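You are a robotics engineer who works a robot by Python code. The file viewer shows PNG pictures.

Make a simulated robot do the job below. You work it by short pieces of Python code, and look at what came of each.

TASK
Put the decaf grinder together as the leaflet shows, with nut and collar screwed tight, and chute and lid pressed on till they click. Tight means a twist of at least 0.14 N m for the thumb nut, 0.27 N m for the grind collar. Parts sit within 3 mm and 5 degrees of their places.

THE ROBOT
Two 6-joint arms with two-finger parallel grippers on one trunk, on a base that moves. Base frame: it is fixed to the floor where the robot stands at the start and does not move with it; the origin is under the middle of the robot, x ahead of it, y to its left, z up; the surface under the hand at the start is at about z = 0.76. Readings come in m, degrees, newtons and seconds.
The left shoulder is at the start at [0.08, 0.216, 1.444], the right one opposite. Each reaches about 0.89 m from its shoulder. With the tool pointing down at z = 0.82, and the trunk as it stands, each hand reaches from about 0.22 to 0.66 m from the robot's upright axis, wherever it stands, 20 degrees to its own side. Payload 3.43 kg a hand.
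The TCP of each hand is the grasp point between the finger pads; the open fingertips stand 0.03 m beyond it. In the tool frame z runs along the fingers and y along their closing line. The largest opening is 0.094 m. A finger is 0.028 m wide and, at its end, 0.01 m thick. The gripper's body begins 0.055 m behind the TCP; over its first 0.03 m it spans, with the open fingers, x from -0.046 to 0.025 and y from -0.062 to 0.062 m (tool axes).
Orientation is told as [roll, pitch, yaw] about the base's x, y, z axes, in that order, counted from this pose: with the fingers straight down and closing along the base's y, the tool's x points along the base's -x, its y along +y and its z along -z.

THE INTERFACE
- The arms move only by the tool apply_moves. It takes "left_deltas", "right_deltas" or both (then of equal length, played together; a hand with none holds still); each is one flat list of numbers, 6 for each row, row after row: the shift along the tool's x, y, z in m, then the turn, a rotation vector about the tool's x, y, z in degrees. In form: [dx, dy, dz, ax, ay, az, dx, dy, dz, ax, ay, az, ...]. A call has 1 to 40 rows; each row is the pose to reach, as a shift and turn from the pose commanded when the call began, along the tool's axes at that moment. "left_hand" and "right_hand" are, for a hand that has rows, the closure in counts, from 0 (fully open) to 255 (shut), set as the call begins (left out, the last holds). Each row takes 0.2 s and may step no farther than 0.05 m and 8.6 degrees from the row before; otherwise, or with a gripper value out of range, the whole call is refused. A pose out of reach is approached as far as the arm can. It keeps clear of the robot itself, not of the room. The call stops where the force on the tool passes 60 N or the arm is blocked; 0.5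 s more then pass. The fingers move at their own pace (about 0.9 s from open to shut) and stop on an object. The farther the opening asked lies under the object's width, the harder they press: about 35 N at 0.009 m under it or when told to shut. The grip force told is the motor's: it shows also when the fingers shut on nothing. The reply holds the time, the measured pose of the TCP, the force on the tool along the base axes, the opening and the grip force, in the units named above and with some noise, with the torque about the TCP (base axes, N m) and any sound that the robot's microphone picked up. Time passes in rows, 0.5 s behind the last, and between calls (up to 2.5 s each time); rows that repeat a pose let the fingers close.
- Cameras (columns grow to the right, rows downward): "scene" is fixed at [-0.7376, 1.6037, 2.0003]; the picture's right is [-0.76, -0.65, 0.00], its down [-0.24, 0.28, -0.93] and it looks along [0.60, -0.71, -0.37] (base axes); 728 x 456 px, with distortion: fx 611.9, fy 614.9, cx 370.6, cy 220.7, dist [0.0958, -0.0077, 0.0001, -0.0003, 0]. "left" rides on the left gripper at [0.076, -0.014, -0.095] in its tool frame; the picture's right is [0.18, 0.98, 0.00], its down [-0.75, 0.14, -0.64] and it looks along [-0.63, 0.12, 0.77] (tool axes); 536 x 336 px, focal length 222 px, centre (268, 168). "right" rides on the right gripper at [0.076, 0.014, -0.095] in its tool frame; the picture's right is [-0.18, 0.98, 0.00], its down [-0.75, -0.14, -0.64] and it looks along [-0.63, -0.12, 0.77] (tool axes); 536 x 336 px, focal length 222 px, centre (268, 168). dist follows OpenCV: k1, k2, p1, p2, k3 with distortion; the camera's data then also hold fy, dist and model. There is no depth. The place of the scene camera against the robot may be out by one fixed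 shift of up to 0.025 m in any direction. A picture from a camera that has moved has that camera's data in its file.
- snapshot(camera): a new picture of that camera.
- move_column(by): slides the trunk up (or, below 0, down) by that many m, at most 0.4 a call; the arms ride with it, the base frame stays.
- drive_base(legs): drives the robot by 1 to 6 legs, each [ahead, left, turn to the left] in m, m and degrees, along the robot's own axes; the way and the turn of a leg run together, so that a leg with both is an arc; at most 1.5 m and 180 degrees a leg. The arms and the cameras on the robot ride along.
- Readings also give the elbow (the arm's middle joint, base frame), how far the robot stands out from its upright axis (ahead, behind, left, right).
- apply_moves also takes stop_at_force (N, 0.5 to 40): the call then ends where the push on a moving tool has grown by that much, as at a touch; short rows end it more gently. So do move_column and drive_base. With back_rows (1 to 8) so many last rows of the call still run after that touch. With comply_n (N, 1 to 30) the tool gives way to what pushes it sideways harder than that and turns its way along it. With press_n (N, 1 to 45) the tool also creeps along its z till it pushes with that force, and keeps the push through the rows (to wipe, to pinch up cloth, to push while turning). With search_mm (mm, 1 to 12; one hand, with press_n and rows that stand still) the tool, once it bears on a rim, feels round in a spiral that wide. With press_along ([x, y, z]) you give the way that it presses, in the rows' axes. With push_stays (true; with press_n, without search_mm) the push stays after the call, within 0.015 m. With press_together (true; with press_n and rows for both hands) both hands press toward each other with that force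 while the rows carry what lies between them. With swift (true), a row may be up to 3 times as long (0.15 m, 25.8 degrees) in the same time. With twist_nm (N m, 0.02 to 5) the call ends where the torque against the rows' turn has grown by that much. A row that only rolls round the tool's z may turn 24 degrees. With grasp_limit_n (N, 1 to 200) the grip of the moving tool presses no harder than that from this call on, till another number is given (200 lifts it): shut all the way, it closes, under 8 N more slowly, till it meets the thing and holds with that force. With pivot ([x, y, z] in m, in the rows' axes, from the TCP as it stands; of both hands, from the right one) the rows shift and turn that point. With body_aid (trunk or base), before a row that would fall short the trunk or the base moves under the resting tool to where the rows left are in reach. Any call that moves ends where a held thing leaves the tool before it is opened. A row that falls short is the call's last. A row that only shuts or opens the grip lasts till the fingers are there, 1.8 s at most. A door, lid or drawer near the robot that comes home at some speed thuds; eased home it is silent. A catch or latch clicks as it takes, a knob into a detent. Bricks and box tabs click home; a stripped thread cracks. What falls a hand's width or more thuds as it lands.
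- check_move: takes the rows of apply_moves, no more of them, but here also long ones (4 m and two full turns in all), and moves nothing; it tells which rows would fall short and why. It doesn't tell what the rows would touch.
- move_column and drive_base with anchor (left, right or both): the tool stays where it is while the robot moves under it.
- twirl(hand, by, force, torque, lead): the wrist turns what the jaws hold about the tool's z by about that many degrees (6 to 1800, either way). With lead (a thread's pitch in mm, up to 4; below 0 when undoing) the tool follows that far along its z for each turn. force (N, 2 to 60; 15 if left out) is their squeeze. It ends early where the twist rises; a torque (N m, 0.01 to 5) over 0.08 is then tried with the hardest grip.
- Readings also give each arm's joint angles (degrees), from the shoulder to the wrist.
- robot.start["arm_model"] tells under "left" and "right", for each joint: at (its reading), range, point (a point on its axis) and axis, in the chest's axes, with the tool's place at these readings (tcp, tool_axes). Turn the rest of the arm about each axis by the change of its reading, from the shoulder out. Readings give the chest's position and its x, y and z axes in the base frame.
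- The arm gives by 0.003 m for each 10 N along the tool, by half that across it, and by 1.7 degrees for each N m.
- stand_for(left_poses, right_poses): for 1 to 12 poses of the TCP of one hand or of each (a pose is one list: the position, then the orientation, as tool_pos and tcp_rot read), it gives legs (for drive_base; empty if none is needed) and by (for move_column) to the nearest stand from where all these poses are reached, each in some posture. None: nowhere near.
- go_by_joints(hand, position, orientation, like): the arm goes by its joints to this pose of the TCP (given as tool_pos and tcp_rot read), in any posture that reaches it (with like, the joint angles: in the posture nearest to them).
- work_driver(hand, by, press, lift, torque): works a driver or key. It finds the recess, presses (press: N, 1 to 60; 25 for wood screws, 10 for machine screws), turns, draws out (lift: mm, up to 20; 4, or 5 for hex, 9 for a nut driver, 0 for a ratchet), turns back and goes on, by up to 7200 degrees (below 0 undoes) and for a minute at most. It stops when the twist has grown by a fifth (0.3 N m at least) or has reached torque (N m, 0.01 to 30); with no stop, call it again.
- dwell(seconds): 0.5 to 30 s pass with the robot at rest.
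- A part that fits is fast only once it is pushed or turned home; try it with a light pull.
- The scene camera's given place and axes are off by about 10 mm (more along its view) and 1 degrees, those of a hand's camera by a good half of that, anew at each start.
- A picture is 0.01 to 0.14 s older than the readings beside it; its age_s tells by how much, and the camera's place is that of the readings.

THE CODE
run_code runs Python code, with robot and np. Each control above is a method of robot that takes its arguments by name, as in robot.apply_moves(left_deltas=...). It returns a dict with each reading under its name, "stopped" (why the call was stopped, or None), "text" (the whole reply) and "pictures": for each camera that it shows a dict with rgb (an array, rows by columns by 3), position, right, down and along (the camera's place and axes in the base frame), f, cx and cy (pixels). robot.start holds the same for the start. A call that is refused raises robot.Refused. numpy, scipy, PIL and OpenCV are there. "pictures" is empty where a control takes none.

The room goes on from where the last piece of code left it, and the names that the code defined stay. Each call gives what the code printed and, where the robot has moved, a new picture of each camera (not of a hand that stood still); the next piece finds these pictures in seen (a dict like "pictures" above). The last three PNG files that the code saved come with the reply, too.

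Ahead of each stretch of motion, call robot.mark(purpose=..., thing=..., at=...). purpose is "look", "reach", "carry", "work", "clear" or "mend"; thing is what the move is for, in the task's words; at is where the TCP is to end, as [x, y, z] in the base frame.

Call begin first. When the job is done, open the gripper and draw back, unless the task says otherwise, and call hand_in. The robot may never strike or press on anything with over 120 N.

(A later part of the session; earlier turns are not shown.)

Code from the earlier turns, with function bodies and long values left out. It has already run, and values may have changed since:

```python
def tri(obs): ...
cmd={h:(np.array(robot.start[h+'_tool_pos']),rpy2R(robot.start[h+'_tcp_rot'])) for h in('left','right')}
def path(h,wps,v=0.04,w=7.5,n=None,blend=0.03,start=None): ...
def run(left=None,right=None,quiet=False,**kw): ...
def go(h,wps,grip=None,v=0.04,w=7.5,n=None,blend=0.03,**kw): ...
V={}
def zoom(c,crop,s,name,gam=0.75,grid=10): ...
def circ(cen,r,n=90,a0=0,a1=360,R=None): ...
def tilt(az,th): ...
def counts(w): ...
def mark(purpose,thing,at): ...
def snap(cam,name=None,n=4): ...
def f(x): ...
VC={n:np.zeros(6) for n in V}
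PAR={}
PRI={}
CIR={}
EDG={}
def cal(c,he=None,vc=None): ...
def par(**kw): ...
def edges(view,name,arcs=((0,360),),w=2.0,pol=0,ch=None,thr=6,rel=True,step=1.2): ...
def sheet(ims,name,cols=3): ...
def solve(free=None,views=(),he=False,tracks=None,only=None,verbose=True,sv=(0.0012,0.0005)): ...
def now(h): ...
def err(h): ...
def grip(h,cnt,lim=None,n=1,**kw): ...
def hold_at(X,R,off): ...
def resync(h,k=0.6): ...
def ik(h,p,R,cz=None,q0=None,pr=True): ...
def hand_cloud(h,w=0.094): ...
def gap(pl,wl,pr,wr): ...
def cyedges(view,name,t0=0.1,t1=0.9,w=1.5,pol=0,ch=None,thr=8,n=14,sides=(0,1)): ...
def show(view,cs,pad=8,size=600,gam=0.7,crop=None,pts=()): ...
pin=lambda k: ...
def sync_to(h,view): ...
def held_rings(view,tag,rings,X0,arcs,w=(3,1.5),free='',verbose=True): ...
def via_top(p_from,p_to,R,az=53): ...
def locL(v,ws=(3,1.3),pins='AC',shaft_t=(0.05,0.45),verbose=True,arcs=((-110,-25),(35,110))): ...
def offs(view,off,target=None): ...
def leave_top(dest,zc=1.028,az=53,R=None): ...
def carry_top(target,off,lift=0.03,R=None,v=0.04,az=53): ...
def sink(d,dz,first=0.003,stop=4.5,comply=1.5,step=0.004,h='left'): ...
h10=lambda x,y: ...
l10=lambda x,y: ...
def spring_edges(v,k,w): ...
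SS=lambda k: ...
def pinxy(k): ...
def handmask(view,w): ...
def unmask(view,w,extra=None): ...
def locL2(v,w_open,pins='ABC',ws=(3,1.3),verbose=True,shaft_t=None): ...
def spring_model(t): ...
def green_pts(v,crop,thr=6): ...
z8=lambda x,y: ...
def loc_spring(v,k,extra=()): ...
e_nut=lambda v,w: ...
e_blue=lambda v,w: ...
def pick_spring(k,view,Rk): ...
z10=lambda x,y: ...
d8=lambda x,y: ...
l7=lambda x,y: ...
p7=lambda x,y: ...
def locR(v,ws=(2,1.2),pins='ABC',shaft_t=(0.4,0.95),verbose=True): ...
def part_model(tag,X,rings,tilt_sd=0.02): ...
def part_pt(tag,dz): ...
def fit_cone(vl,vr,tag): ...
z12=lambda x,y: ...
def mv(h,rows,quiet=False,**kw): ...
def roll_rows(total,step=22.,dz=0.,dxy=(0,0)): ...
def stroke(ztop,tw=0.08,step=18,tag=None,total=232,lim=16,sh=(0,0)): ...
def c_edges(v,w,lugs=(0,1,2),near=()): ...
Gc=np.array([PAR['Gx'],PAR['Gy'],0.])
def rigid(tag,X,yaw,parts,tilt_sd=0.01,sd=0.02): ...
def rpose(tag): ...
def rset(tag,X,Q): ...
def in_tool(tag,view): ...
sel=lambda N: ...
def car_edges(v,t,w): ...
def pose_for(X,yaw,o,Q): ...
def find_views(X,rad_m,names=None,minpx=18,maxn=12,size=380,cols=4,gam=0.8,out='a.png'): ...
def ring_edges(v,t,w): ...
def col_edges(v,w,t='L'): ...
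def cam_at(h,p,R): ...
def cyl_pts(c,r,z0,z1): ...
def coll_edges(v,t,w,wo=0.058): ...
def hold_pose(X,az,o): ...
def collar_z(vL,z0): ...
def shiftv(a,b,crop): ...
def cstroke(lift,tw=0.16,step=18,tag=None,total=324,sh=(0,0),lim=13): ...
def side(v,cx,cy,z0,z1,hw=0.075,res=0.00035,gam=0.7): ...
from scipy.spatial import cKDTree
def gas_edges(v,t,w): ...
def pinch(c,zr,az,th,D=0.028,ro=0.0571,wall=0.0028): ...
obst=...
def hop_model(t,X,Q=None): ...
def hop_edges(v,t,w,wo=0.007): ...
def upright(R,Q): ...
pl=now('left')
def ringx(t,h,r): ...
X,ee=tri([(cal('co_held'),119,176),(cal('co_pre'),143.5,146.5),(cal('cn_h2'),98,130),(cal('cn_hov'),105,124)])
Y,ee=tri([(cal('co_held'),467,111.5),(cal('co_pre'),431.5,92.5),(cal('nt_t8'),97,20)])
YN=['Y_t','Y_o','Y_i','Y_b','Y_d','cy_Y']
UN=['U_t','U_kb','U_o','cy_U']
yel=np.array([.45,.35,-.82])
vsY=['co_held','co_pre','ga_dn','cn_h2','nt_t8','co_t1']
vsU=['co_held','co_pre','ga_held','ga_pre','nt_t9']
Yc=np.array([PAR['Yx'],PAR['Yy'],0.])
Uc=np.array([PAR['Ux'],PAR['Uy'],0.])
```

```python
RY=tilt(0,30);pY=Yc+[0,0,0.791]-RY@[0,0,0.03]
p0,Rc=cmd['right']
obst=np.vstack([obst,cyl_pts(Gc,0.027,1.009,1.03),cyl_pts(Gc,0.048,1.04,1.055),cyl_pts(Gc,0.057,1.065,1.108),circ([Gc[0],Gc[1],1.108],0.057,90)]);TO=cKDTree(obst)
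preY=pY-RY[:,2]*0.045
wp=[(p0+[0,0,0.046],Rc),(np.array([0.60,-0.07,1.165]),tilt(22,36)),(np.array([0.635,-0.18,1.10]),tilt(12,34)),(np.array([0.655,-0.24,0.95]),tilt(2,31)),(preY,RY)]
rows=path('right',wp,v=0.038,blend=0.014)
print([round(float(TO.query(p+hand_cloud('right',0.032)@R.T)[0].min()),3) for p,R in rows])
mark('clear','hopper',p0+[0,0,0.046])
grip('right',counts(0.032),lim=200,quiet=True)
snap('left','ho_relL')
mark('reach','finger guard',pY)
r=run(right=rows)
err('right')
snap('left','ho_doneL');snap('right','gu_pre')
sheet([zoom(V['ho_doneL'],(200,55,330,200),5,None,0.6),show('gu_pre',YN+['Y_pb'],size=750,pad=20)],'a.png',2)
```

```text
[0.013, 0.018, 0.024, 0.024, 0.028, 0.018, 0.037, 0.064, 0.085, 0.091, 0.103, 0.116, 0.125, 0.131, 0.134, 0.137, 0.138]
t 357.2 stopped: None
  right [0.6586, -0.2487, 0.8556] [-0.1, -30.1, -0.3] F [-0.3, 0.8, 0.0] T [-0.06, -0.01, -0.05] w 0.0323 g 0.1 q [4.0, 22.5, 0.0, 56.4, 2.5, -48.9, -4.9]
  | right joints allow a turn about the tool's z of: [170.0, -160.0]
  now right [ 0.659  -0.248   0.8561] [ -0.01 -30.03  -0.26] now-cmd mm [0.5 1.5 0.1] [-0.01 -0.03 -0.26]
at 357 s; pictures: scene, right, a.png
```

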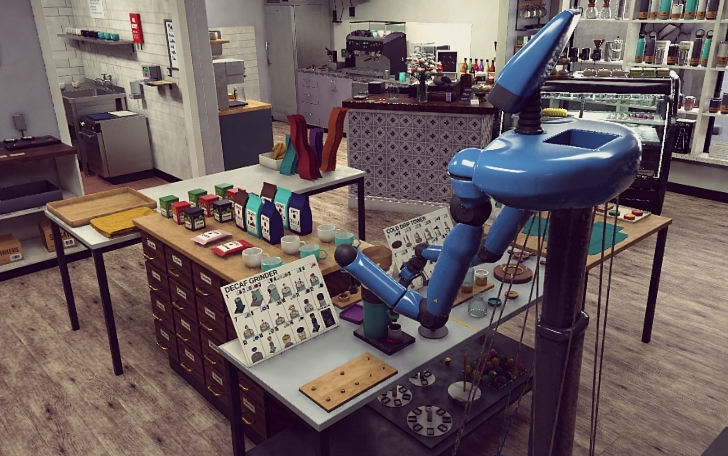

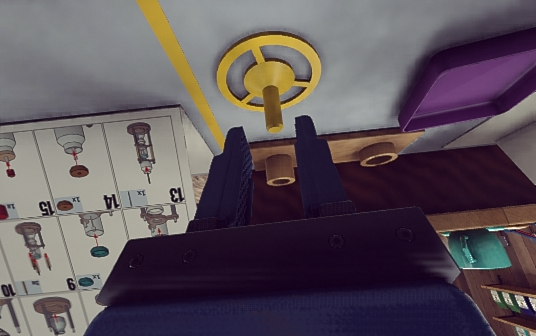

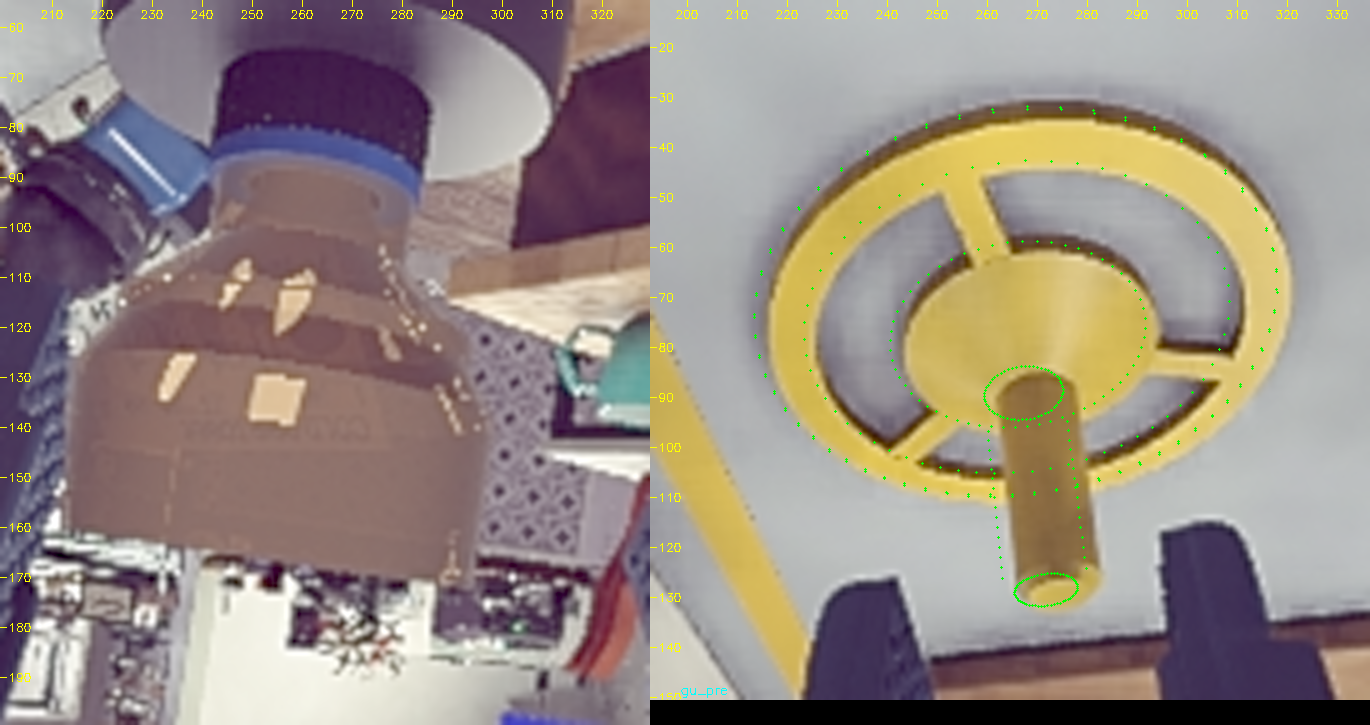

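```python
v='gu_pre'
for k in list(EDG):
    if k[1] in('Y_o','Y_i','Y_d','Y_pb','Y_t','cy_Y'): EDG[k]=EDG[k][:0] if k[1] in('Y_o','Y_i','Y_d') else EDG[k]
PAR.update(Yrz=0.763,Ydz=0.763,Yo=0.0443,Yi=0.0365,Ydr=0.022)
def g_edges(v,w,t='Y'):
    edges(v,t+'_o',[(-70,70)],w,-1,thr=15);E1_=EDG[(v,t+'_o')];edges(v,t+'_o',[(100,165),(195,260)],w,-1,ch=yel,thr=15);EDG[(v,t+'_o')]=np.vstack([E1_,EDG[(v,t+'_o')]])
    edges(v,t+'_b',[(-70,70)],w,1,thr=12);edges(v,t+'_i',[(-70,70)],w,1,ch=yel,thr=15);edges(v,t+'_d',[(-70,70)],w,-1,thr=15)
    cyedges(v,'cy_'+t,0.0,0.9,w,0,thr=10,n=12);edges(v,t+'_pb',[(-60,60)],min(w,2),1,thr=8)
VC[v]=np.array([0,0,0,0,-0.002,0.])
for w in(3,2,1.2):
    g_edges(v,w);edges(v,'Y_t',[(-80,80)],1.5,-1,thr=5)
    for u in('co_held','co_pre'): g_edges(u,min(w,1.5))
    solve(['Yx','Yy','Yo','Yi','Yrz','Ydr','Ydz','Ypr','Ypb','Yz'],views=vsY+[v],verbose=w<1.5,sv=(0.0012,0.0012))
print(VC[v])
vL='ho_doneL'
for w in(2.5,1.2):
    edges(vL,'E3_o',[(-70,70)],w,0,thr=10);edges(vL,'F_s',[(-130,-60),(40,120)],w,0,thr=10);edges(vL,'F_nb',[(-80,80)],w,0,thr=8);cyedges(vL,'cy_Fn',0.35,0.85,w,0,thr=8,n=8)
    solve('zzz',views=[vL],verbose=w<2,sv=(0.001,0.001))
hop_model('J4',Gc+[0,0,1.108]);PRI['J4x']=(Gc[0],0.0007);PRI['J4y']=(Gc[1],0.0007)
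CIR['J4_t']=ringx('J4','0','Hwr');CIR['J4_i']=ringx('J4','0','Hwr-0.003');CIR['J4_w']=ringx('J4','Hwh','Hwr');CIR['cy_J4w']=('J4x-J4b*0.04,J4y+J4a*0.04,J4z-0.04,Hwr,J4z,J4b,-J4a',)
for w in(2.5,1.2):
    edges(vL,'J4_t',[(-60,50)],w,1,thr=15);cyedges(vL,'cy_J4w',0.1,0.8,w,0,thr=8,n=10);cyedges(vL,'cy_J4n',0.1,0.8,w,0,thr=8,n=6);solve(['J4'+k for k in'xyzab'],verbose=w<2)
sheet([show(vL,['J4_t','cy_J4w','cy_J4n','E3_o'],size=700,gam=0.6,crop=(200,65,320,185)),show(v,YN+['Y_pb'],size=750,pad=20)],'a.png',2)
```

```text
Yx=694.3(0.1)  Yy=-250.0(0.1)  Yo=44.4(0.1)  Yi=36.7(0.1)  Yrz=763.3(0.1)  Ydr=21.8(0.1)  Ydz=763.2(0.2)  Ypr=6.7(0.0)  Ypb=773.3(0.1)  Yz=811.4(0.1)
rms px: co_held/M1_s:0.67 co_held/U_t:0.81
[-0.0005 -0.0005 -0.0003 -0.001  -0.0025 -0.0002]

rms px: 
 vc ho_doneL [-0.47  0.06  0.49  1.27  0.78  1.12]
J4x=590.6(0.2)  J4y=7.0(0.4)  J4z=1106.9(0.2)  J4a=3.2(4.4)  J4b=0.0(2.7)
rms px: ho_doneL/cy_J4w:0.52
at 357 s; pictures: a.png
```

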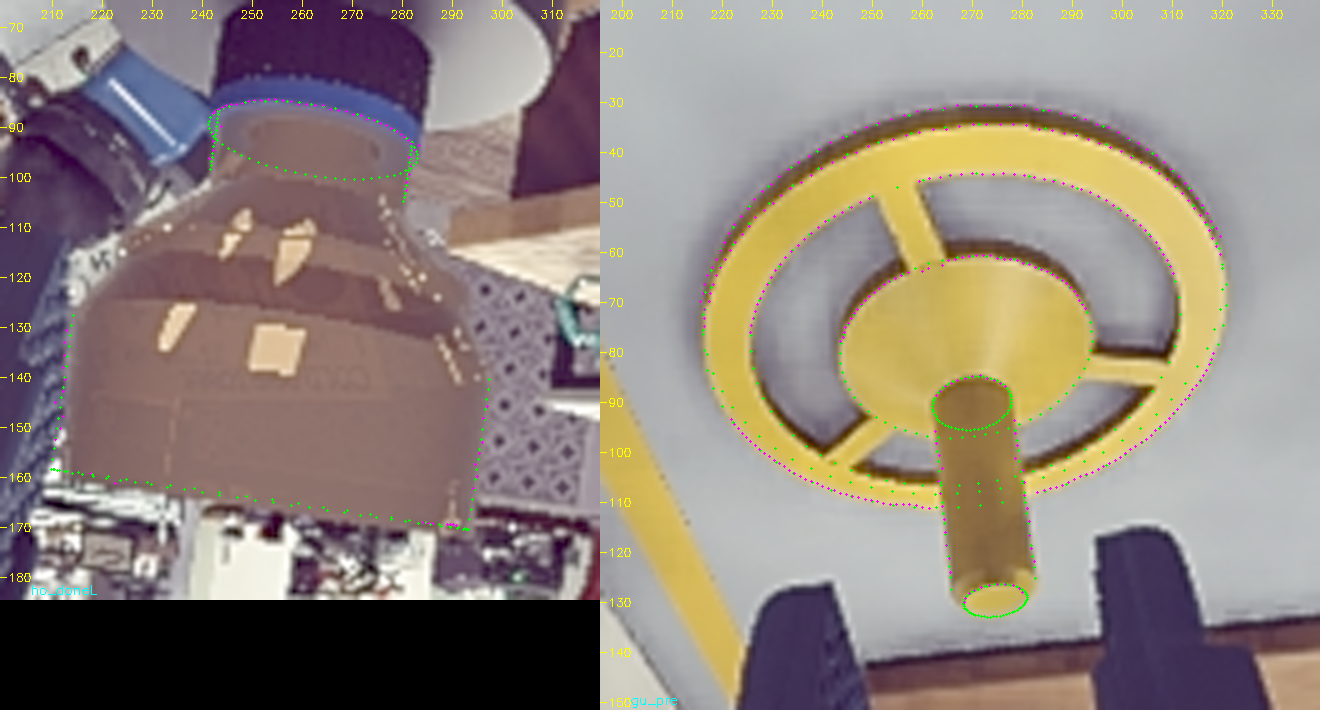

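```python
Yc=np.array([PAR['Yx'],PAR['Yy'],0.]);pY=Yc+[0,0,0.7925]-RY@[0,0,0.03]
sync_to('right','gu_pre')
r=go('right',[(pY,RY)],v=0.018,stop_at_force=5)
err('right')
r=grip('right',255,20)
snap('right','gu_held');v='gu_held'
YP={'o':(0,0,0.0033,0.0444),'i':(0,0,0.0033,0.0367),'b':(0,0,0,0.0444),'d':(0,0,0.0033,0.0218),'pb':(0,0,0.0133,0.0067),'t':(0,0,0.0514,0.005)}
def guard_model(t,X,Q=None):
    N=rigid(t,X,0,YP,0.01,sd=0.01)
    if Q is not None: rset(t,X,Q)
    CIR['cy_'+t]=('{t}x+{t}b*0.018,{t}y-{t}a*0.018,{t}z+0.018,0.0067,{t}z+0.048,{t}b,-{t}a'.format(t=t),);return N+['cy_'+t]
NY=guard_model('W1',Yc+[0,0,0.76])
def gh_edges(v,t,w):
    edges(v,t+'_o',[(-85,85)],w,-1,thr=15);edges(v,t+'_b',[(-70,70)],w,0,thr=12);edges(v,t+'_i',[(-85,85)],w,1,ch=yel,thr=15);edges(v,t+'_d',[(-70,70)],w,-1,thr=15);edges(v,t+'_pb',[(-60,60)],min(w,2),1,thr=8);cyedges(v,'cy_'+t,0.0,0.3,min(w,2),0,thr=10,n=5)
for w in(4,2,1.2):
    gh_edges(v,'W1',w);solve(['W1'+k for k in'xyzab'],verbose=w<1.5)
oY,QY=in_tool('W1',v);print(oY,QY[:,2])
sheet([show(v,NY,size=900,pad=25)],'a.png',2)
```

```text
t 359.4 stopped: None
  right [0.682, -0.2487, 0.818] [0.0, -30.2, -0.2] F [-0.3, 0.5, 0.2] T [0.01, -0.03, -0.01] w 0.0323 g 0.1 q [3.8, 33.5, 0.0, 30.1, 3.5, -33.4, -6.1]
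  | right joints allow a turn about the tool's z of: [180.0, -160.0]
  now right [ 0.6801 -0.2489  0.8185] [  0.15 -30.27  -0.26] now-cmd mm [0.8 1.2 0.1] [ 0.13 -0.27 -0.18]
t 361.3 stopped: None
  right [0.6815, -0.2492, 0.8181] [0.0, -30.1, -0.2] F [-0.1, -0.4, 0.0] T [0.0, 0.04, -0.02] w 0.0131 g 20.4 q [3.9, 33.4, 0.0, 30.4, 3.5, -33.7, -6.1]
  | right joints allow a turn about the tool's z of: [180.0, -160.0]
W1x=694.8(0.1)  W1y=-249.5(0.1)  W1z=761.2(0.1)  W1a=-0.3(2.9)  W1b=-2.2(3.3)
rms px: 
[ 0.0161 -0.0003  0.0567] [-0.5007  0.0016 -0.8656]
at 361 s; pictures: scene, right, a.png
```

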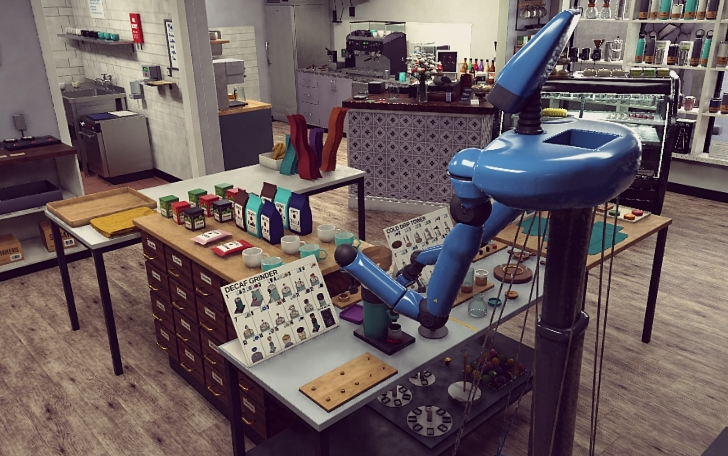

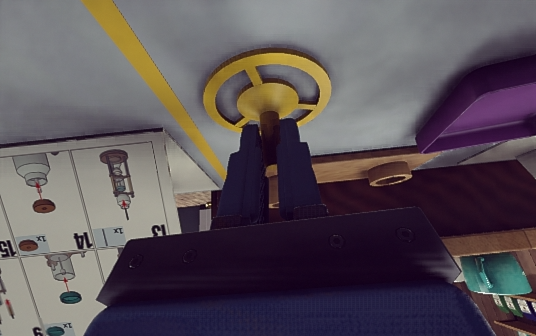

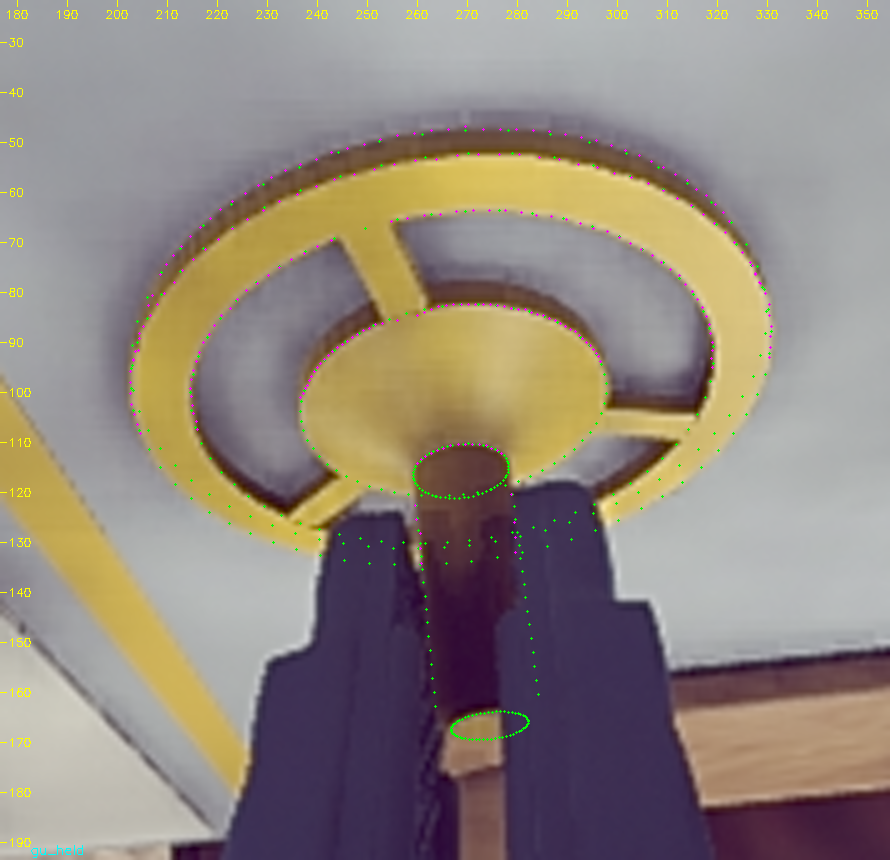

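```python
RY2=tilt(24,30)
hovY=hold_at(Gc+[0,0,1.116],RY2,oY)
mark('carry','finger guard',hold_at(Gc+[0,0,1.047],RY2,oY)[0])
resync('right',0.6);p0,Rc=cmd['right']
wp=[(p0+[-0.006,0.003,0.06],Rc),(np.array([0.625,-0.185,1.11]),tilt(10,30)),(np.array([0.60,-0.125,hovY[0][2]+0.008]),tilt(16,30)),(hovY[0]+[0.003,-0.02,0.006],RY2),hovY]
rows=path('right',wp,v=0.038,blend=0.018)
print([round(float(TO.query(np.vstack([p+hand_cloud('right',0.013)@R.T,circ(p+R@oY,0.0444,36)]))[0].min()),3) for p,R in rows],min(gap(pl,0.076,b,0.013) for b in rows))
for p,R in rows[-7::2]: ik('right',p,R,q0=[-20,25,0,105,0,-100,0])
r=run(right=rows)
err('right')
snap('left','gu_hovL');snap('right','gu_hov')
p,R=cal('gu_hov')['tp'];NY=guard_model('W2',p+R@oY,R@QY)
sheet([show('gu_hovL',['W2_o','W2_b','cy_W2','J4_t'],size=800,gam=0.7,crop=(200,120,320,215)),show('gu_hov',['W2_o','W2_b','J4_t','J4_i','cy_J4w','J4_w'],size=900,gam=0.7)],'a.png',2)
```

```text
[0.138, 0.135, 0.13, 0.123, 0.116, 0.111, 0.102, 0.094, 0.095, 0.071, 0.046, 0.023, 0.015, 0.014, 0.011, 0.015] 0.13882266709517296
right [ 0.616 -0.164  1.135] cz 1.4508 q [  -4.   23.  108.    4. -101.   -6.] miss 0.0 elbow [ 0.25 -0.2   1.13]
right [ 0.598 -0.115  1.18 ] cz 1.4508 q [ -10.   26.  113.    4. -110.   -5.] miss 0.0 elbow [ 0.27 -0.18  1.14]
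right [ 0.585 -0.043  1.18 ] cz 1.4508 q [ -18.   26.  112.    2. -109.   -3.] miss 0.0 elbow [ 0.26 -0.16  1.14]
right [0.578 0.    1.173] cz 1.4508 q [ -23.   27.  110.    0. -107.   -1.] miss 0.0 elbow [ 0.26 -0.14  1.14]
t 365.0 stopped: None
  right [0.5744, -0.0001, 1.1734] [0.0, -30.5, 23.9] F [-0.5, -0.9, 0.3] T [-0.01, -0.02, 0.01] w 0.0131 g 20.7 q [-23.5, 26.2, 0.0, 111.1, 0.2, -106.9, -0.3]
  | right joints allow a turn about the tool's z of: [170.0, -170.0]
  now right [0.5741 0.0011 1.1736] [  0.05 -30.34  23.99] now-cmd mm [-3.6  0.7  0.4] [ 0.18 -0.29  0.01]
at 365 s; pictures: scene, right, a.png
```

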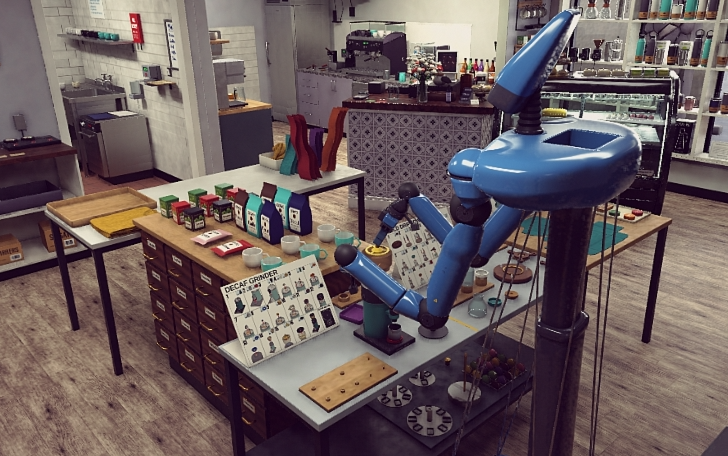

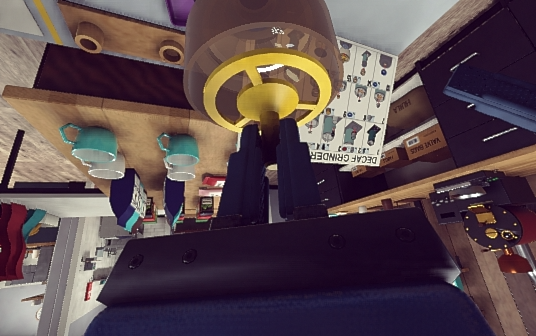

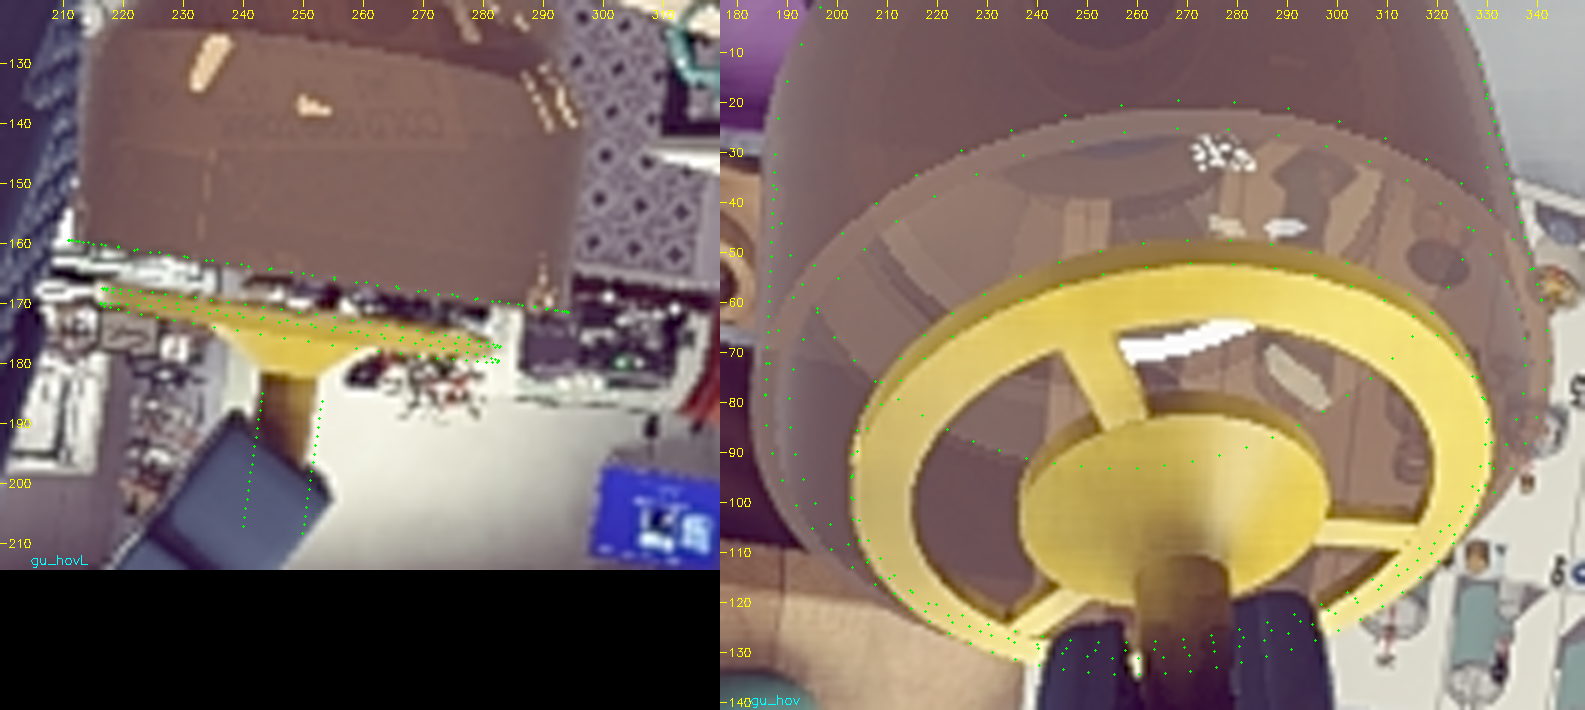

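```python
vL,vR='gu_hovL','gu_hov'
def loc_obs(vL):
    for w in(2.5,1.2):
        edges(vL,'E3_o',[(-70,70)],w,0,thr=10);edges(vL,'F_s',[(-130,-60),(40,120)],w,0,thr=10);edges(vL,'F_nb',[(-80,80)],w,0,thr=8);cyedges(vL,'cy_Fn',0.35,0.85,w,0,thr=8,n=8)
        solve('zzz',views=[vL],verbose=w<2,sv=(0.001,0.001))
loc_obs(vL)
par(Hwr=(0.0562,0.0008),Hwi=(0.0532,0.0008));CIR['J4_i']=ringx('J4','0','Hwi')
PRI['J4a']=PRI['J4b']=(0,0.003);PRI['J4x']=(Gc[0],0.0005);PRI['J4y']=(Gc[1],0.0005)
# guard tied to the right hand
for k,(rc,ph,h,r_) in YP.items(): CIR['WT_'+k]=('%f,%f,%f,%f'%(*(oY+QY@[0,0,h]),r_),vR,QY)
o0=oY+QY@[0,0,0.016];o1=oY+QY@[0,0,0.026]
CIR['cy_WT']=("T('%s',%f,%f,%f)[0],T('%s',%f,%f,%f)[1],T('%s',%f,%f,%f)[2],0.0067,T('%s',%f,%f,%f)[2]"%((vR,*o0)*3+(vR,*o1)),)
for w in(4,2.5,1.3):
    edges(vR,'J4_t',[(-60,60),(60,120),(-120,-60)],w,0,thr=4);cyedges(vR,'cy_J4w',0.1,0.8,w,0,thr=8,n=14)
    if w<3: edges(vR,'J4_i',[(-55,55)],min(w,2),0,thr=4)
    edges(vL,'J4_t',[(-60,50)],min(w,2),1,thr=15);cyedges(vL,'cy_J4w',0.1,0.8,min(w,2),0,thr=8,n=10)
    cyedges(vL,'cy_WT',0.0,1.0,min(w,2.5),1,thr=10,n=6);edges(vL,'WT_b',[(-50,50)],min(w,2),0,thr=15)
    solve(['J4'+k for k in'xyzab']+['Hwr','Hwi'],views=[vR],verbose=w<1.5,sv=(0.0012,0.0015),only=lambda v,n:v in(vL,vR,'ho_doneL'))
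p,R=cal(vR)['tp'];J=rpose('J4')[0];dY=p+R@oY-J;print('guard - hopper',dY*1e3,(J-Gc)*1e3,np.degrees((R@QY)[:2,2]))
sheet([show(vL,['WT_o','WT_b','cy_WT','J4_t','cy_J4w'],size=800,gam=0.7,crop=(200,120,320,215)),show(vR,['WT_o','J4_t','J4_i','cy_J4w'],size=900,gam=0.7)],'a.png',2)
```

```text
rms px: 
 vc gu_hovL [-0.44 -0.02  0.55  1.33  1.05  1.02]
J4x=590.9(0.2)  J4y=6.1(0.4)  J4z=1107.0(0.1)  J4a=0.2(1.6)  J4b=-0.5(1.3)  Hwr=56.1(0.1)  Hwi=53.1(0.1)
rms px: ho_doneL/cy_J4w:0.50 gu_hovL/cy_J4w:0.52
 vc gu_hov [ 0.08 -0.54 -0.03  1.38  0.21 -3.41]
guard - hopper [-1.6327  0.9358  6.1353] [  -0.1829    0.1369 1107.0256] [-0.3135 -0.0799]
at 365 s; pictures: a.png
```

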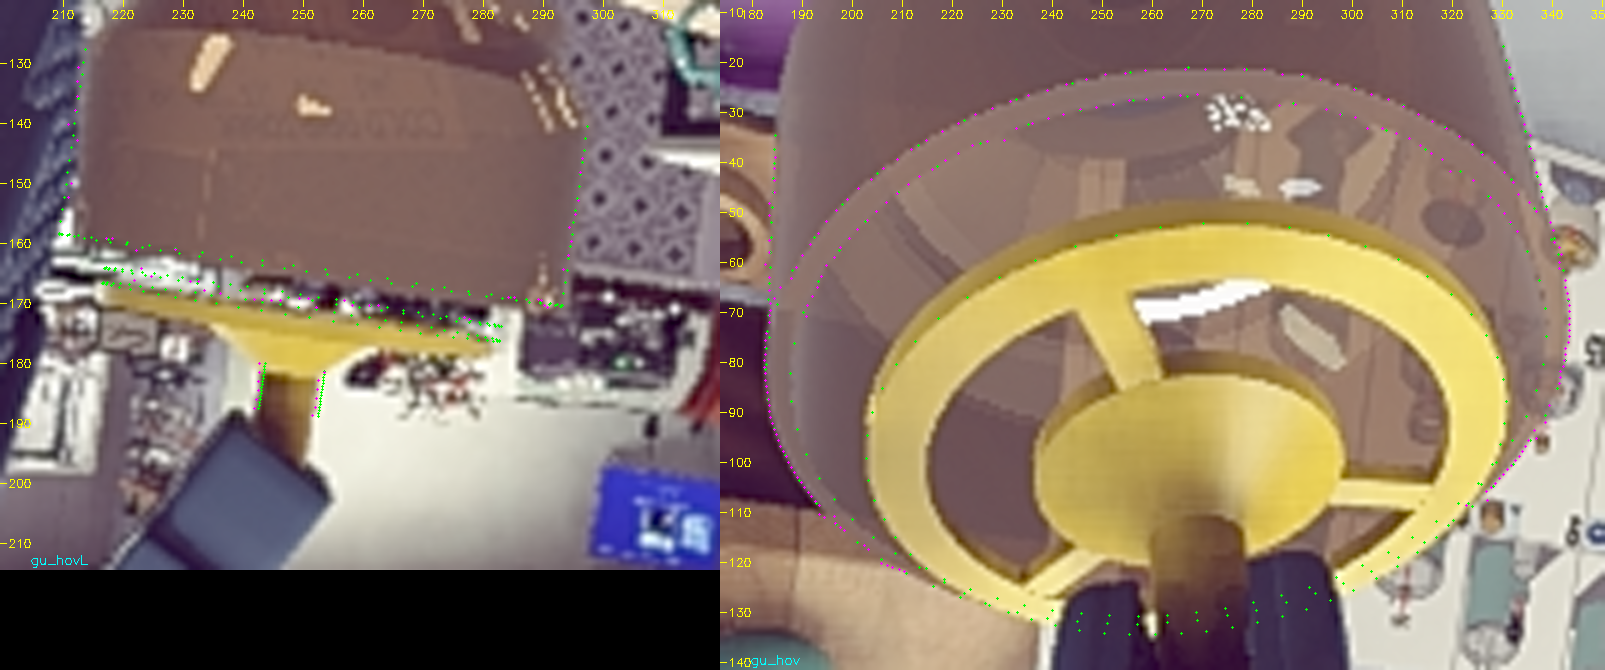

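```python
pb=now('right')[0]
r=sink(np.array([0.0023,-0.0006]),-0.076,first=0.006,stop=3.0,comply=1.2,step=0.005,h='right');print((cmd['right'][0]-pb)*1e3)
snap('left','gu_dnL');snap('right','gu_dn')
sheet([zoom(V['gu_dnL'],(200,70,320,190),7,None,0.7),zoom(V['gu_dn'],(150,20,390,210),4,None,0.7,20)],'a.png',2)
```

```text
t 368.8 stopped: stopped in row 17 (right hand): the force on the tool changed by as much as was asked; the commanded pose now lies on the row's line, as far along as the tool got
  right [0.5771, -0.0016, 1.1033] [0.0, -30.5, 23.9] F [-0.7, -0.3, 1.6] T [-0.01, 0.0, 0.01] w 0.0131 g 20.5 q [-23.2, 20.0, 0.0, 105.9, 0.4, -95.5, -0.6]
  | right joints allow a turn about the tool's z of: [170.0, -170.0] | stopped in row 17 (right hand): the force on the tool changed by as much as was asked; the commanded pose now lies on the row's line, as far along as the tool got
[  3.5283  -1.0407 -70.7366]
at 369 s; pictures: scene, right, a.png
```

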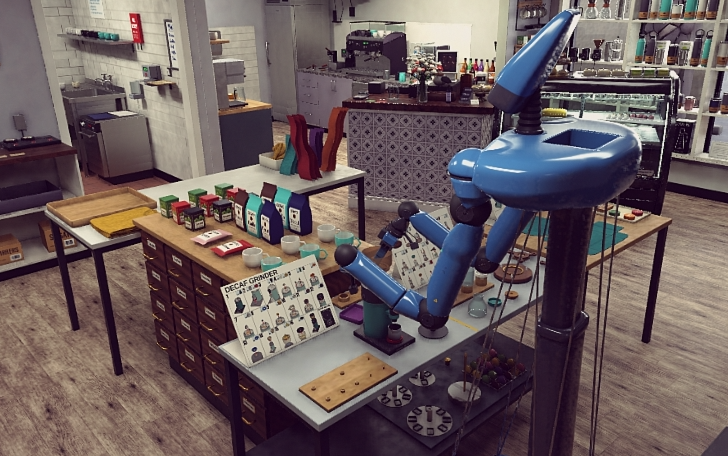

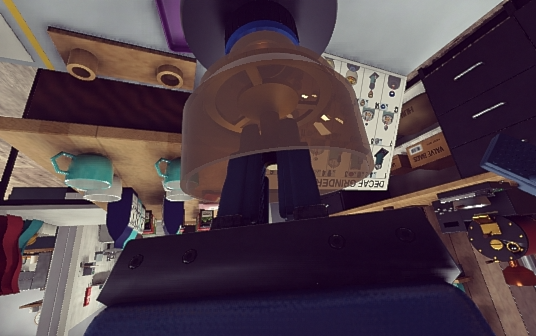

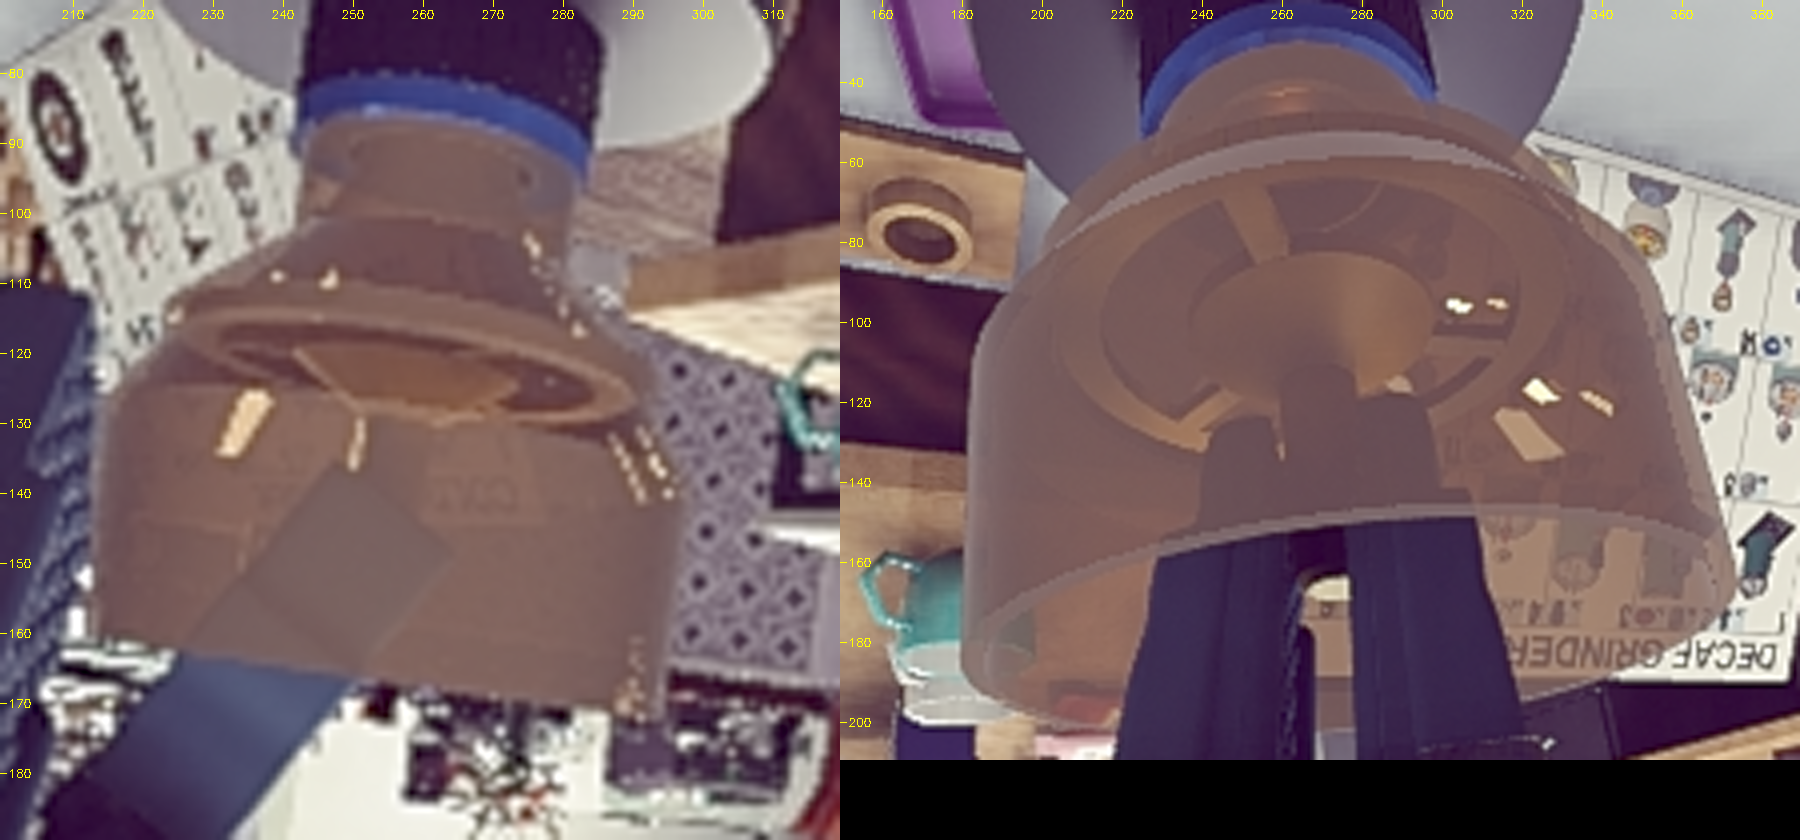

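```python
vL='gu_dnL';loc_obs(vL)
NY=guard_model('W3',Gc+[0,0,1.046]);PRI['W3x']=(Gc[0],0.001);PRI['W3y']=(Gc[1],0.001)
for w in(2,1.2):
    edges(vL,'W3_o',[(60,300)],w,-1,ch=yel,thr=2);edges(vL,'W3_i',[(0,360)],w,1,ch=yel,thr=2);solve(['W3'+k for k in'xyzab'],verbose=w<2)
CIR['J4_c']=ringx('J4','Hbh','Hbr')
sheet([show(vL,['W3_o','W3_i','W3_b','J4_c'],size=1000,gam=0.7,crop=(205,95,305,145))],'a.png',2)
for th in(4,8,12):
    R=tilt(24,th);ik('right',Gc+[0,0,1.132]-R@[0,0,0.03],R,1.505,q0=[-25,20,0,100,0,-90,0])
    R=tilt(15,th);ik('right',Uc+[0,0,0.773]-R@[0,0,0.03],R,1.45,q0=[-10,10,0,60,0,-60,0]);ik('right',Uc+[0,0,0.773]-R@[0,0,0.03],R,1.505,q0=[-10,10,0,60,0,-60,0])
```

```text
rms px: 
 vc gu_dnL [-0.54  0.08  0.4   0.98  0.75  1.16]
W3x=590.7(0.5)  W3y=4.9(0.7)  W3z=1046.1(0.2)  W3a=-1.6(3.5)  W3b=4.4(3.0)
rms px: 
right [0.589 0.005 1.162] cz 1.505 q [ -23.   37.   84.    0. -115.   -1.] miss 4.8 elbow [ 0.31 -0.12  1.24]
right [ 0.435 -0.147  0.803] cz 1.45 q [-11.   0.  82.   0. -78.  -4.] miss 0.0 elbow [ 0.12 -0.21  1.09]
right [ 0.435 -0.147  0.803] cz 1.505 q [-11.   4.  67.   0. -67.  -4.] miss 0.0 elbow [ 0.14 -0.2   1.15]
right [0.587 0.004 1.162] cz 1.505 q [ -23.   34.   88.    0. -114.   -1.] miss 0.0 elbow [ 0.3  -0.12  1.23]
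right [ 0.433 -0.148  0.803] cz 1.45 q [-10.  -2.  84.   1. -74.  -5.] miss 0.0 elbow [ 0.1  -0.21  1.09]
right [ 0.433 -0.148  0.803] cz 1.505 q [-10.   1.  70.   1. -63.  -5.] miss 0.0 elbow [ 0.12 -0.21  1.14]
right [0.585 0.003 1.161] cz 1.505 q [ -23.   32.   92.    0. -112.   -1.] miss 0.0 elbow [ 0.28 -0.13  1.22]
right [ 0.431 -0.148  0.802] cz 1.45 q [-10.  -5.  86.   1. -70.  -5.] miss 0.0 elbow [ 0.09 -0.21  1.09]
right [ 0.431 -0.148  0.802] cz 1.505 q [-10.  -2.  72.   1. -59.  -5.] miss 0.0 elbow [ 0.11 -0.21  1.14]
at 369 s; pictures: a.png
```

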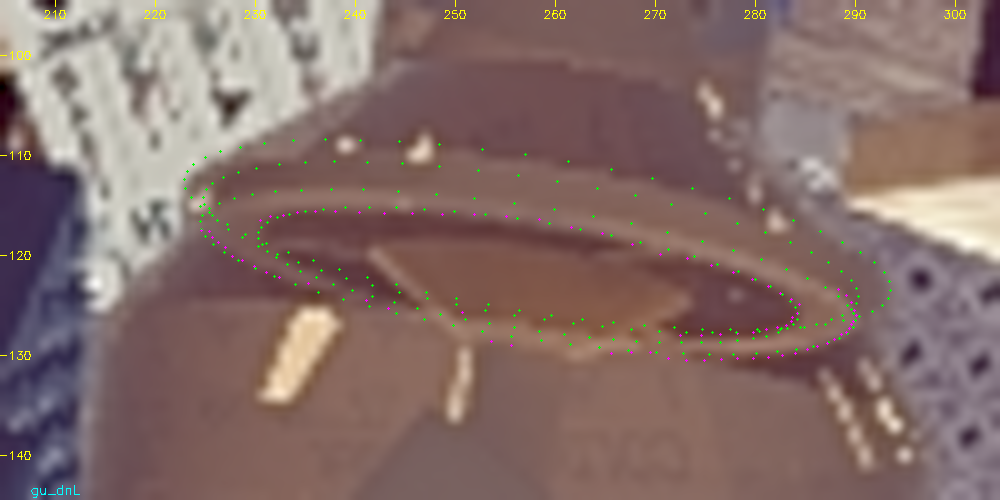

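```python
RU=tilt(20,14);pU=Uc+[0,0,0.7752]-RU@[0,0,0.03]
p0,Rc=cmd['right']
wp=[(p0+[-0.003,-0.001,0.055],Rc),(np.array([0.515,-0.07,1.16]),tilt(23,28)),(np.array([0.455,-0.13,1.06]),tilt(22,22)),(pU+[-0.008,-0.003,0.09],tilt(20,15)),(pU-RU[:,2]*0.035,RU)]
rows=path('right',wp,v=0.038,blend=0.014)
print([round(float(TO.query(p+hand_cloud('right',0.04 if i>2 else 0.026)@R.T)[0].min()),3) for i,(p,R) in enumerate(rows)])
for p,R in rows[2::4]: ik('right',p,R,q0=[-20,15,0,105,0,-90,0])
mark('clear','finger guard',p0+[0,0,0.055])
grip('right',counts(0.026),lim=200,quiet=True)
r=run(right=rows[:3],quiet=True) if False else None
mark('reach','lid',pU)
r=run(right=rows)
err('right')
snap('left','gu_doneL');snap('right','li_pre')
sheet([zoom(V['gu_doneL'],(200,70,320,190),6,None,0.7),show('li_pre',UN,size=800,pad=10,gam=0.6)],'a.png',2)
```

```text
[0.014, 0.03, 0.018, 0.025, 0.034, 0.05, 0.075, 0.101, 0.108, 0.115, 0.112, 0.116, 0.122, 0.116, 0.117]
right [ 0.556 -0.023  1.159] cz 1.4507 q [ -22.   22.  115.    1. -108.   -1.] miss 0.0 elbow [ 0.24 -0.15  1.13]
right [ 0.475 -0.11   1.094] cz 1.4507 q [ -13.    5.  128.    4. -109.   -7.] miss 0.0 elbow [ 0.15 -0.2   1.09]
right [ 0.435 -0.144  0.958] cz 1.4507 q [ -9.  -8. 116.   3. -91. -11.] miss 0.0 elbow [ 0.07 -0.22  1.09]
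right [ 0.422 -0.152  0.838] cz 1.4507 q [ -9.  -8.  96.   3. -74. -12.] miss 0.0 elbow [ 0.06 -0.22  1.09]
t 372.9 stopped: None
  right [0.4214, -0.1527, 0.8374] [0.0, -14.0, 20.0] F [-0.2, 0.2, 0.1] T [0.0, 0.0, 0.0] w 0.0269 g 0.0 q [-8.9, -8.5, 0.0, 96.0, 2.8, -73.9, -11.6]
  | right joints allow a turn about the tool's z of: [180.0, -160.0]
  now right [ 0.4218 -0.1525  0.8373] [  0.01 -13.89  20.02] now-cmd mm [-0.5 -0.6 -0.9] [-0.03  0.11  0.03]
at 373 s; pictures: scene, right, a.png
```

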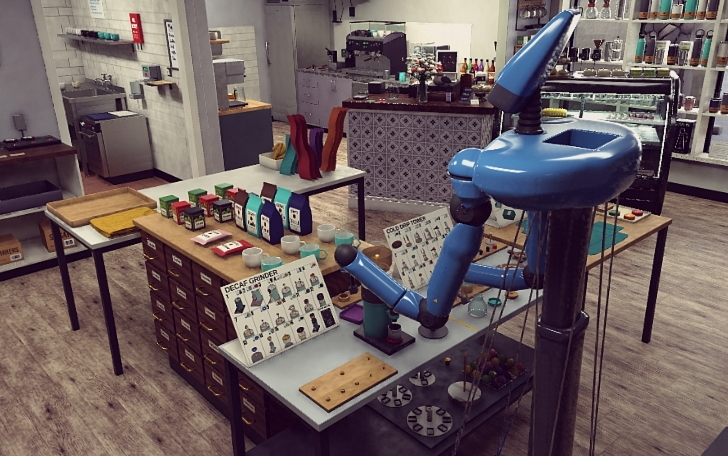

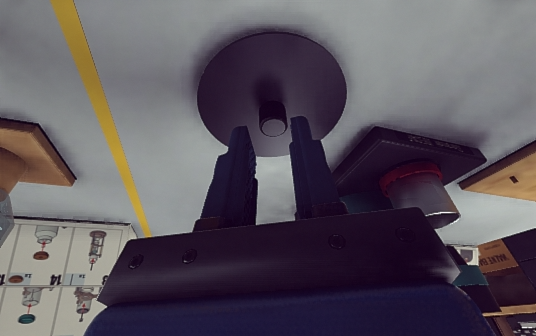

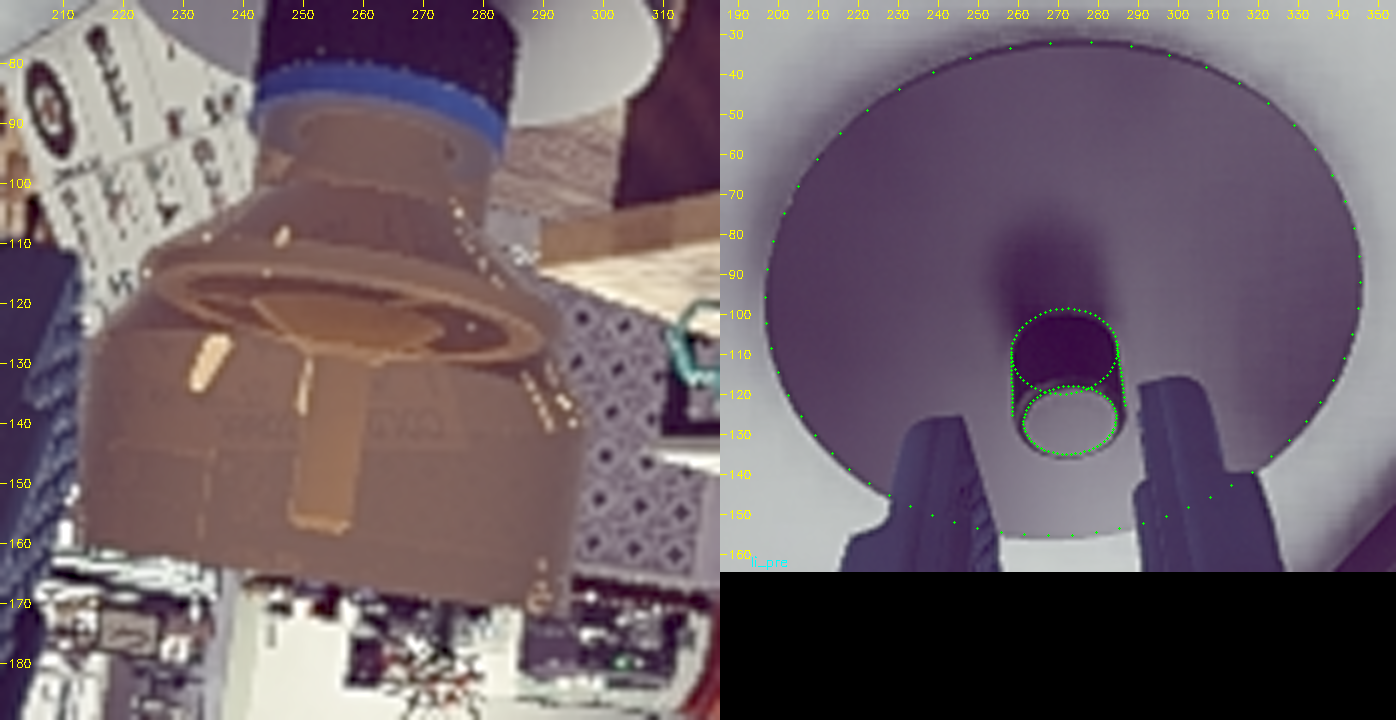

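```python
v='li_pre'
for w in(2,1.2):
    edges(v,'U_o',[(-70,70)],w,-1,thr=6);E1_=EDG[(v,'U_o')];edges(v,'U_o',[(75,285)],w,1,thr=15);EDG[(v,'U_o')]=np.vstack([E1_,EDG[(v,'U_o')]]);cyedges(v,'cy_U',0.2,0.9,w,1,thr=5,n=8);edges(v,'U_t',[(0,360)],w,-1,thr=8);edges(v,'U_kb',[(-60,60)],w,1,thr=2)
    m=handmask(v,0.027);E1_=EDG[(v,'U_o')];uv=np.round(E1_).astype(int);EDG[(v,'U_o')]=E1_[m[uv[:,1],uv[:,0]]==0]
    solve(['Ux','Uy','Uo','Udz','Ukr','Uz','Utr'],views=vsU+[v],verbose=w<1.5,sv=(0.0012,0.001))
print(VC[v])
Uc=np.array([PAR['Ux'],PAR['Uy'],0.]);pU=Uc+[0,0,PAR['Udz']+0.0068]-RU@[0,0,0.03]
sync_to('right',v)
rows=path('right',[(pU,RU)],n=6)
r=run(right=rows,right_hand=counts(0.038),stop_at_force=5)
err('right')
r=grip('right',255,200)
snap('right','li_held');v='li_held'
UP={'o':(0,0,0,PAR['Uo']),'t':(0,0,PAR['Uz']-PAR['Udz'],PAR['Utr']),'kb':(0,0,0,PAR['Ukr']),'e':(0,0,-0.003,PAR['Uo'])}
NU=rigid('X1',Uc+[0,0,PAR['Udz']],0,UP,0.004)
def lid_edges(v,t,w):
    edges(v,t+'_o',[(-70,70)],w,-1,thr=5);E1_=EDG[(v,t+'_o')];edges(v,t+'_o',[(75,285)],w,0,thr=12);E1_=np.vstack([E1_,EDG[(v,t+'_o')]])
    m=handmask(v,0.021);uv=np.round(E1_).astype(int);EDG[(v,t+'_o')]=E1_[m[uv[:,1],uv[:,0]]==0];edges(v,t+'_t',[(-50,50),(130,230)],min(w,2),-1,thr=4)
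for w in(3,1.2):
    lid_edges(v,'X1',w);solve(['X1'+k for k in'xyzab'],verbose=w<1.5)
oU,QU=in_tool('X1',v);print(oU,QU[:,2],RU.T@[0,0,1])
sheet([show(v,NU,size=900,pad=10,gam=0.6)],'a.png',2)
```

```text
Ux=437.1(0.1)  Uy=-146.4(0.1)  Uo=58.9(0.1)  Udz=768.0(0.2)  Ukr=10.9(0.0)  Uz=787.0(0.2)  Utr=8.7(0.1)
rms px: co_pre/L_s:0.50 co_held/M1_s:0.67 ga_pre/D_i:0.50 ga_held/E1_i:0.63 co_held/U_t:0.80 nt_t9/U_t:0.80
[-0.0002  0.0004  0.     -0.0005 -0.0001 -0.0003]
t 374.9 stopped: None
  right [0.4322, -0.1484, 0.8038] [0.0, -14.0, 20.0] F [-0.5, 0.0, 0.6] T [-0.03, -0.01, 0.06] w 0.038 g 0.0 q [-9.4, -5.6, 0.0, 87.0, 2.8, -67.7, -11.4]
  | right joints allow a turn about the tool's z of: [180.0, -160.0]
  now right [ 0.4325 -0.148   0.804 ] [  0.05 -14.04  20.08] now-cmd mm [2.2 0.8 0.1] [ 0.06 -0.02  0.1 ]
t 375.6 stopped: None
  right [0.431, -0.1491, 0.8047] [0.0, -14.0, 20.0] F [-0.2, 0.3, 0.1] T [-0.01, 0.01, -0.02] w 0.0206 g 34.8 q [-9.3, -5.7, 0.0, 87.1, 2.8, -67.7, -11.5]
  | right joints allow a turn about the tool's z of: [180.0, -160.0]
X1x=436.3(0.1)  X1y=-146.9(0.1)  X1z=769.5(0.1)  X1a=0.8(2.1)  X1b=-1.7(2.5)
rms px: 
[ 0.0029 -0.0003  0.0349] [-0.24   -0.0001 -0.9708] [-0.2419  0.     -0.9703]
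at 376 s; pictures: scene, right, a.png
```

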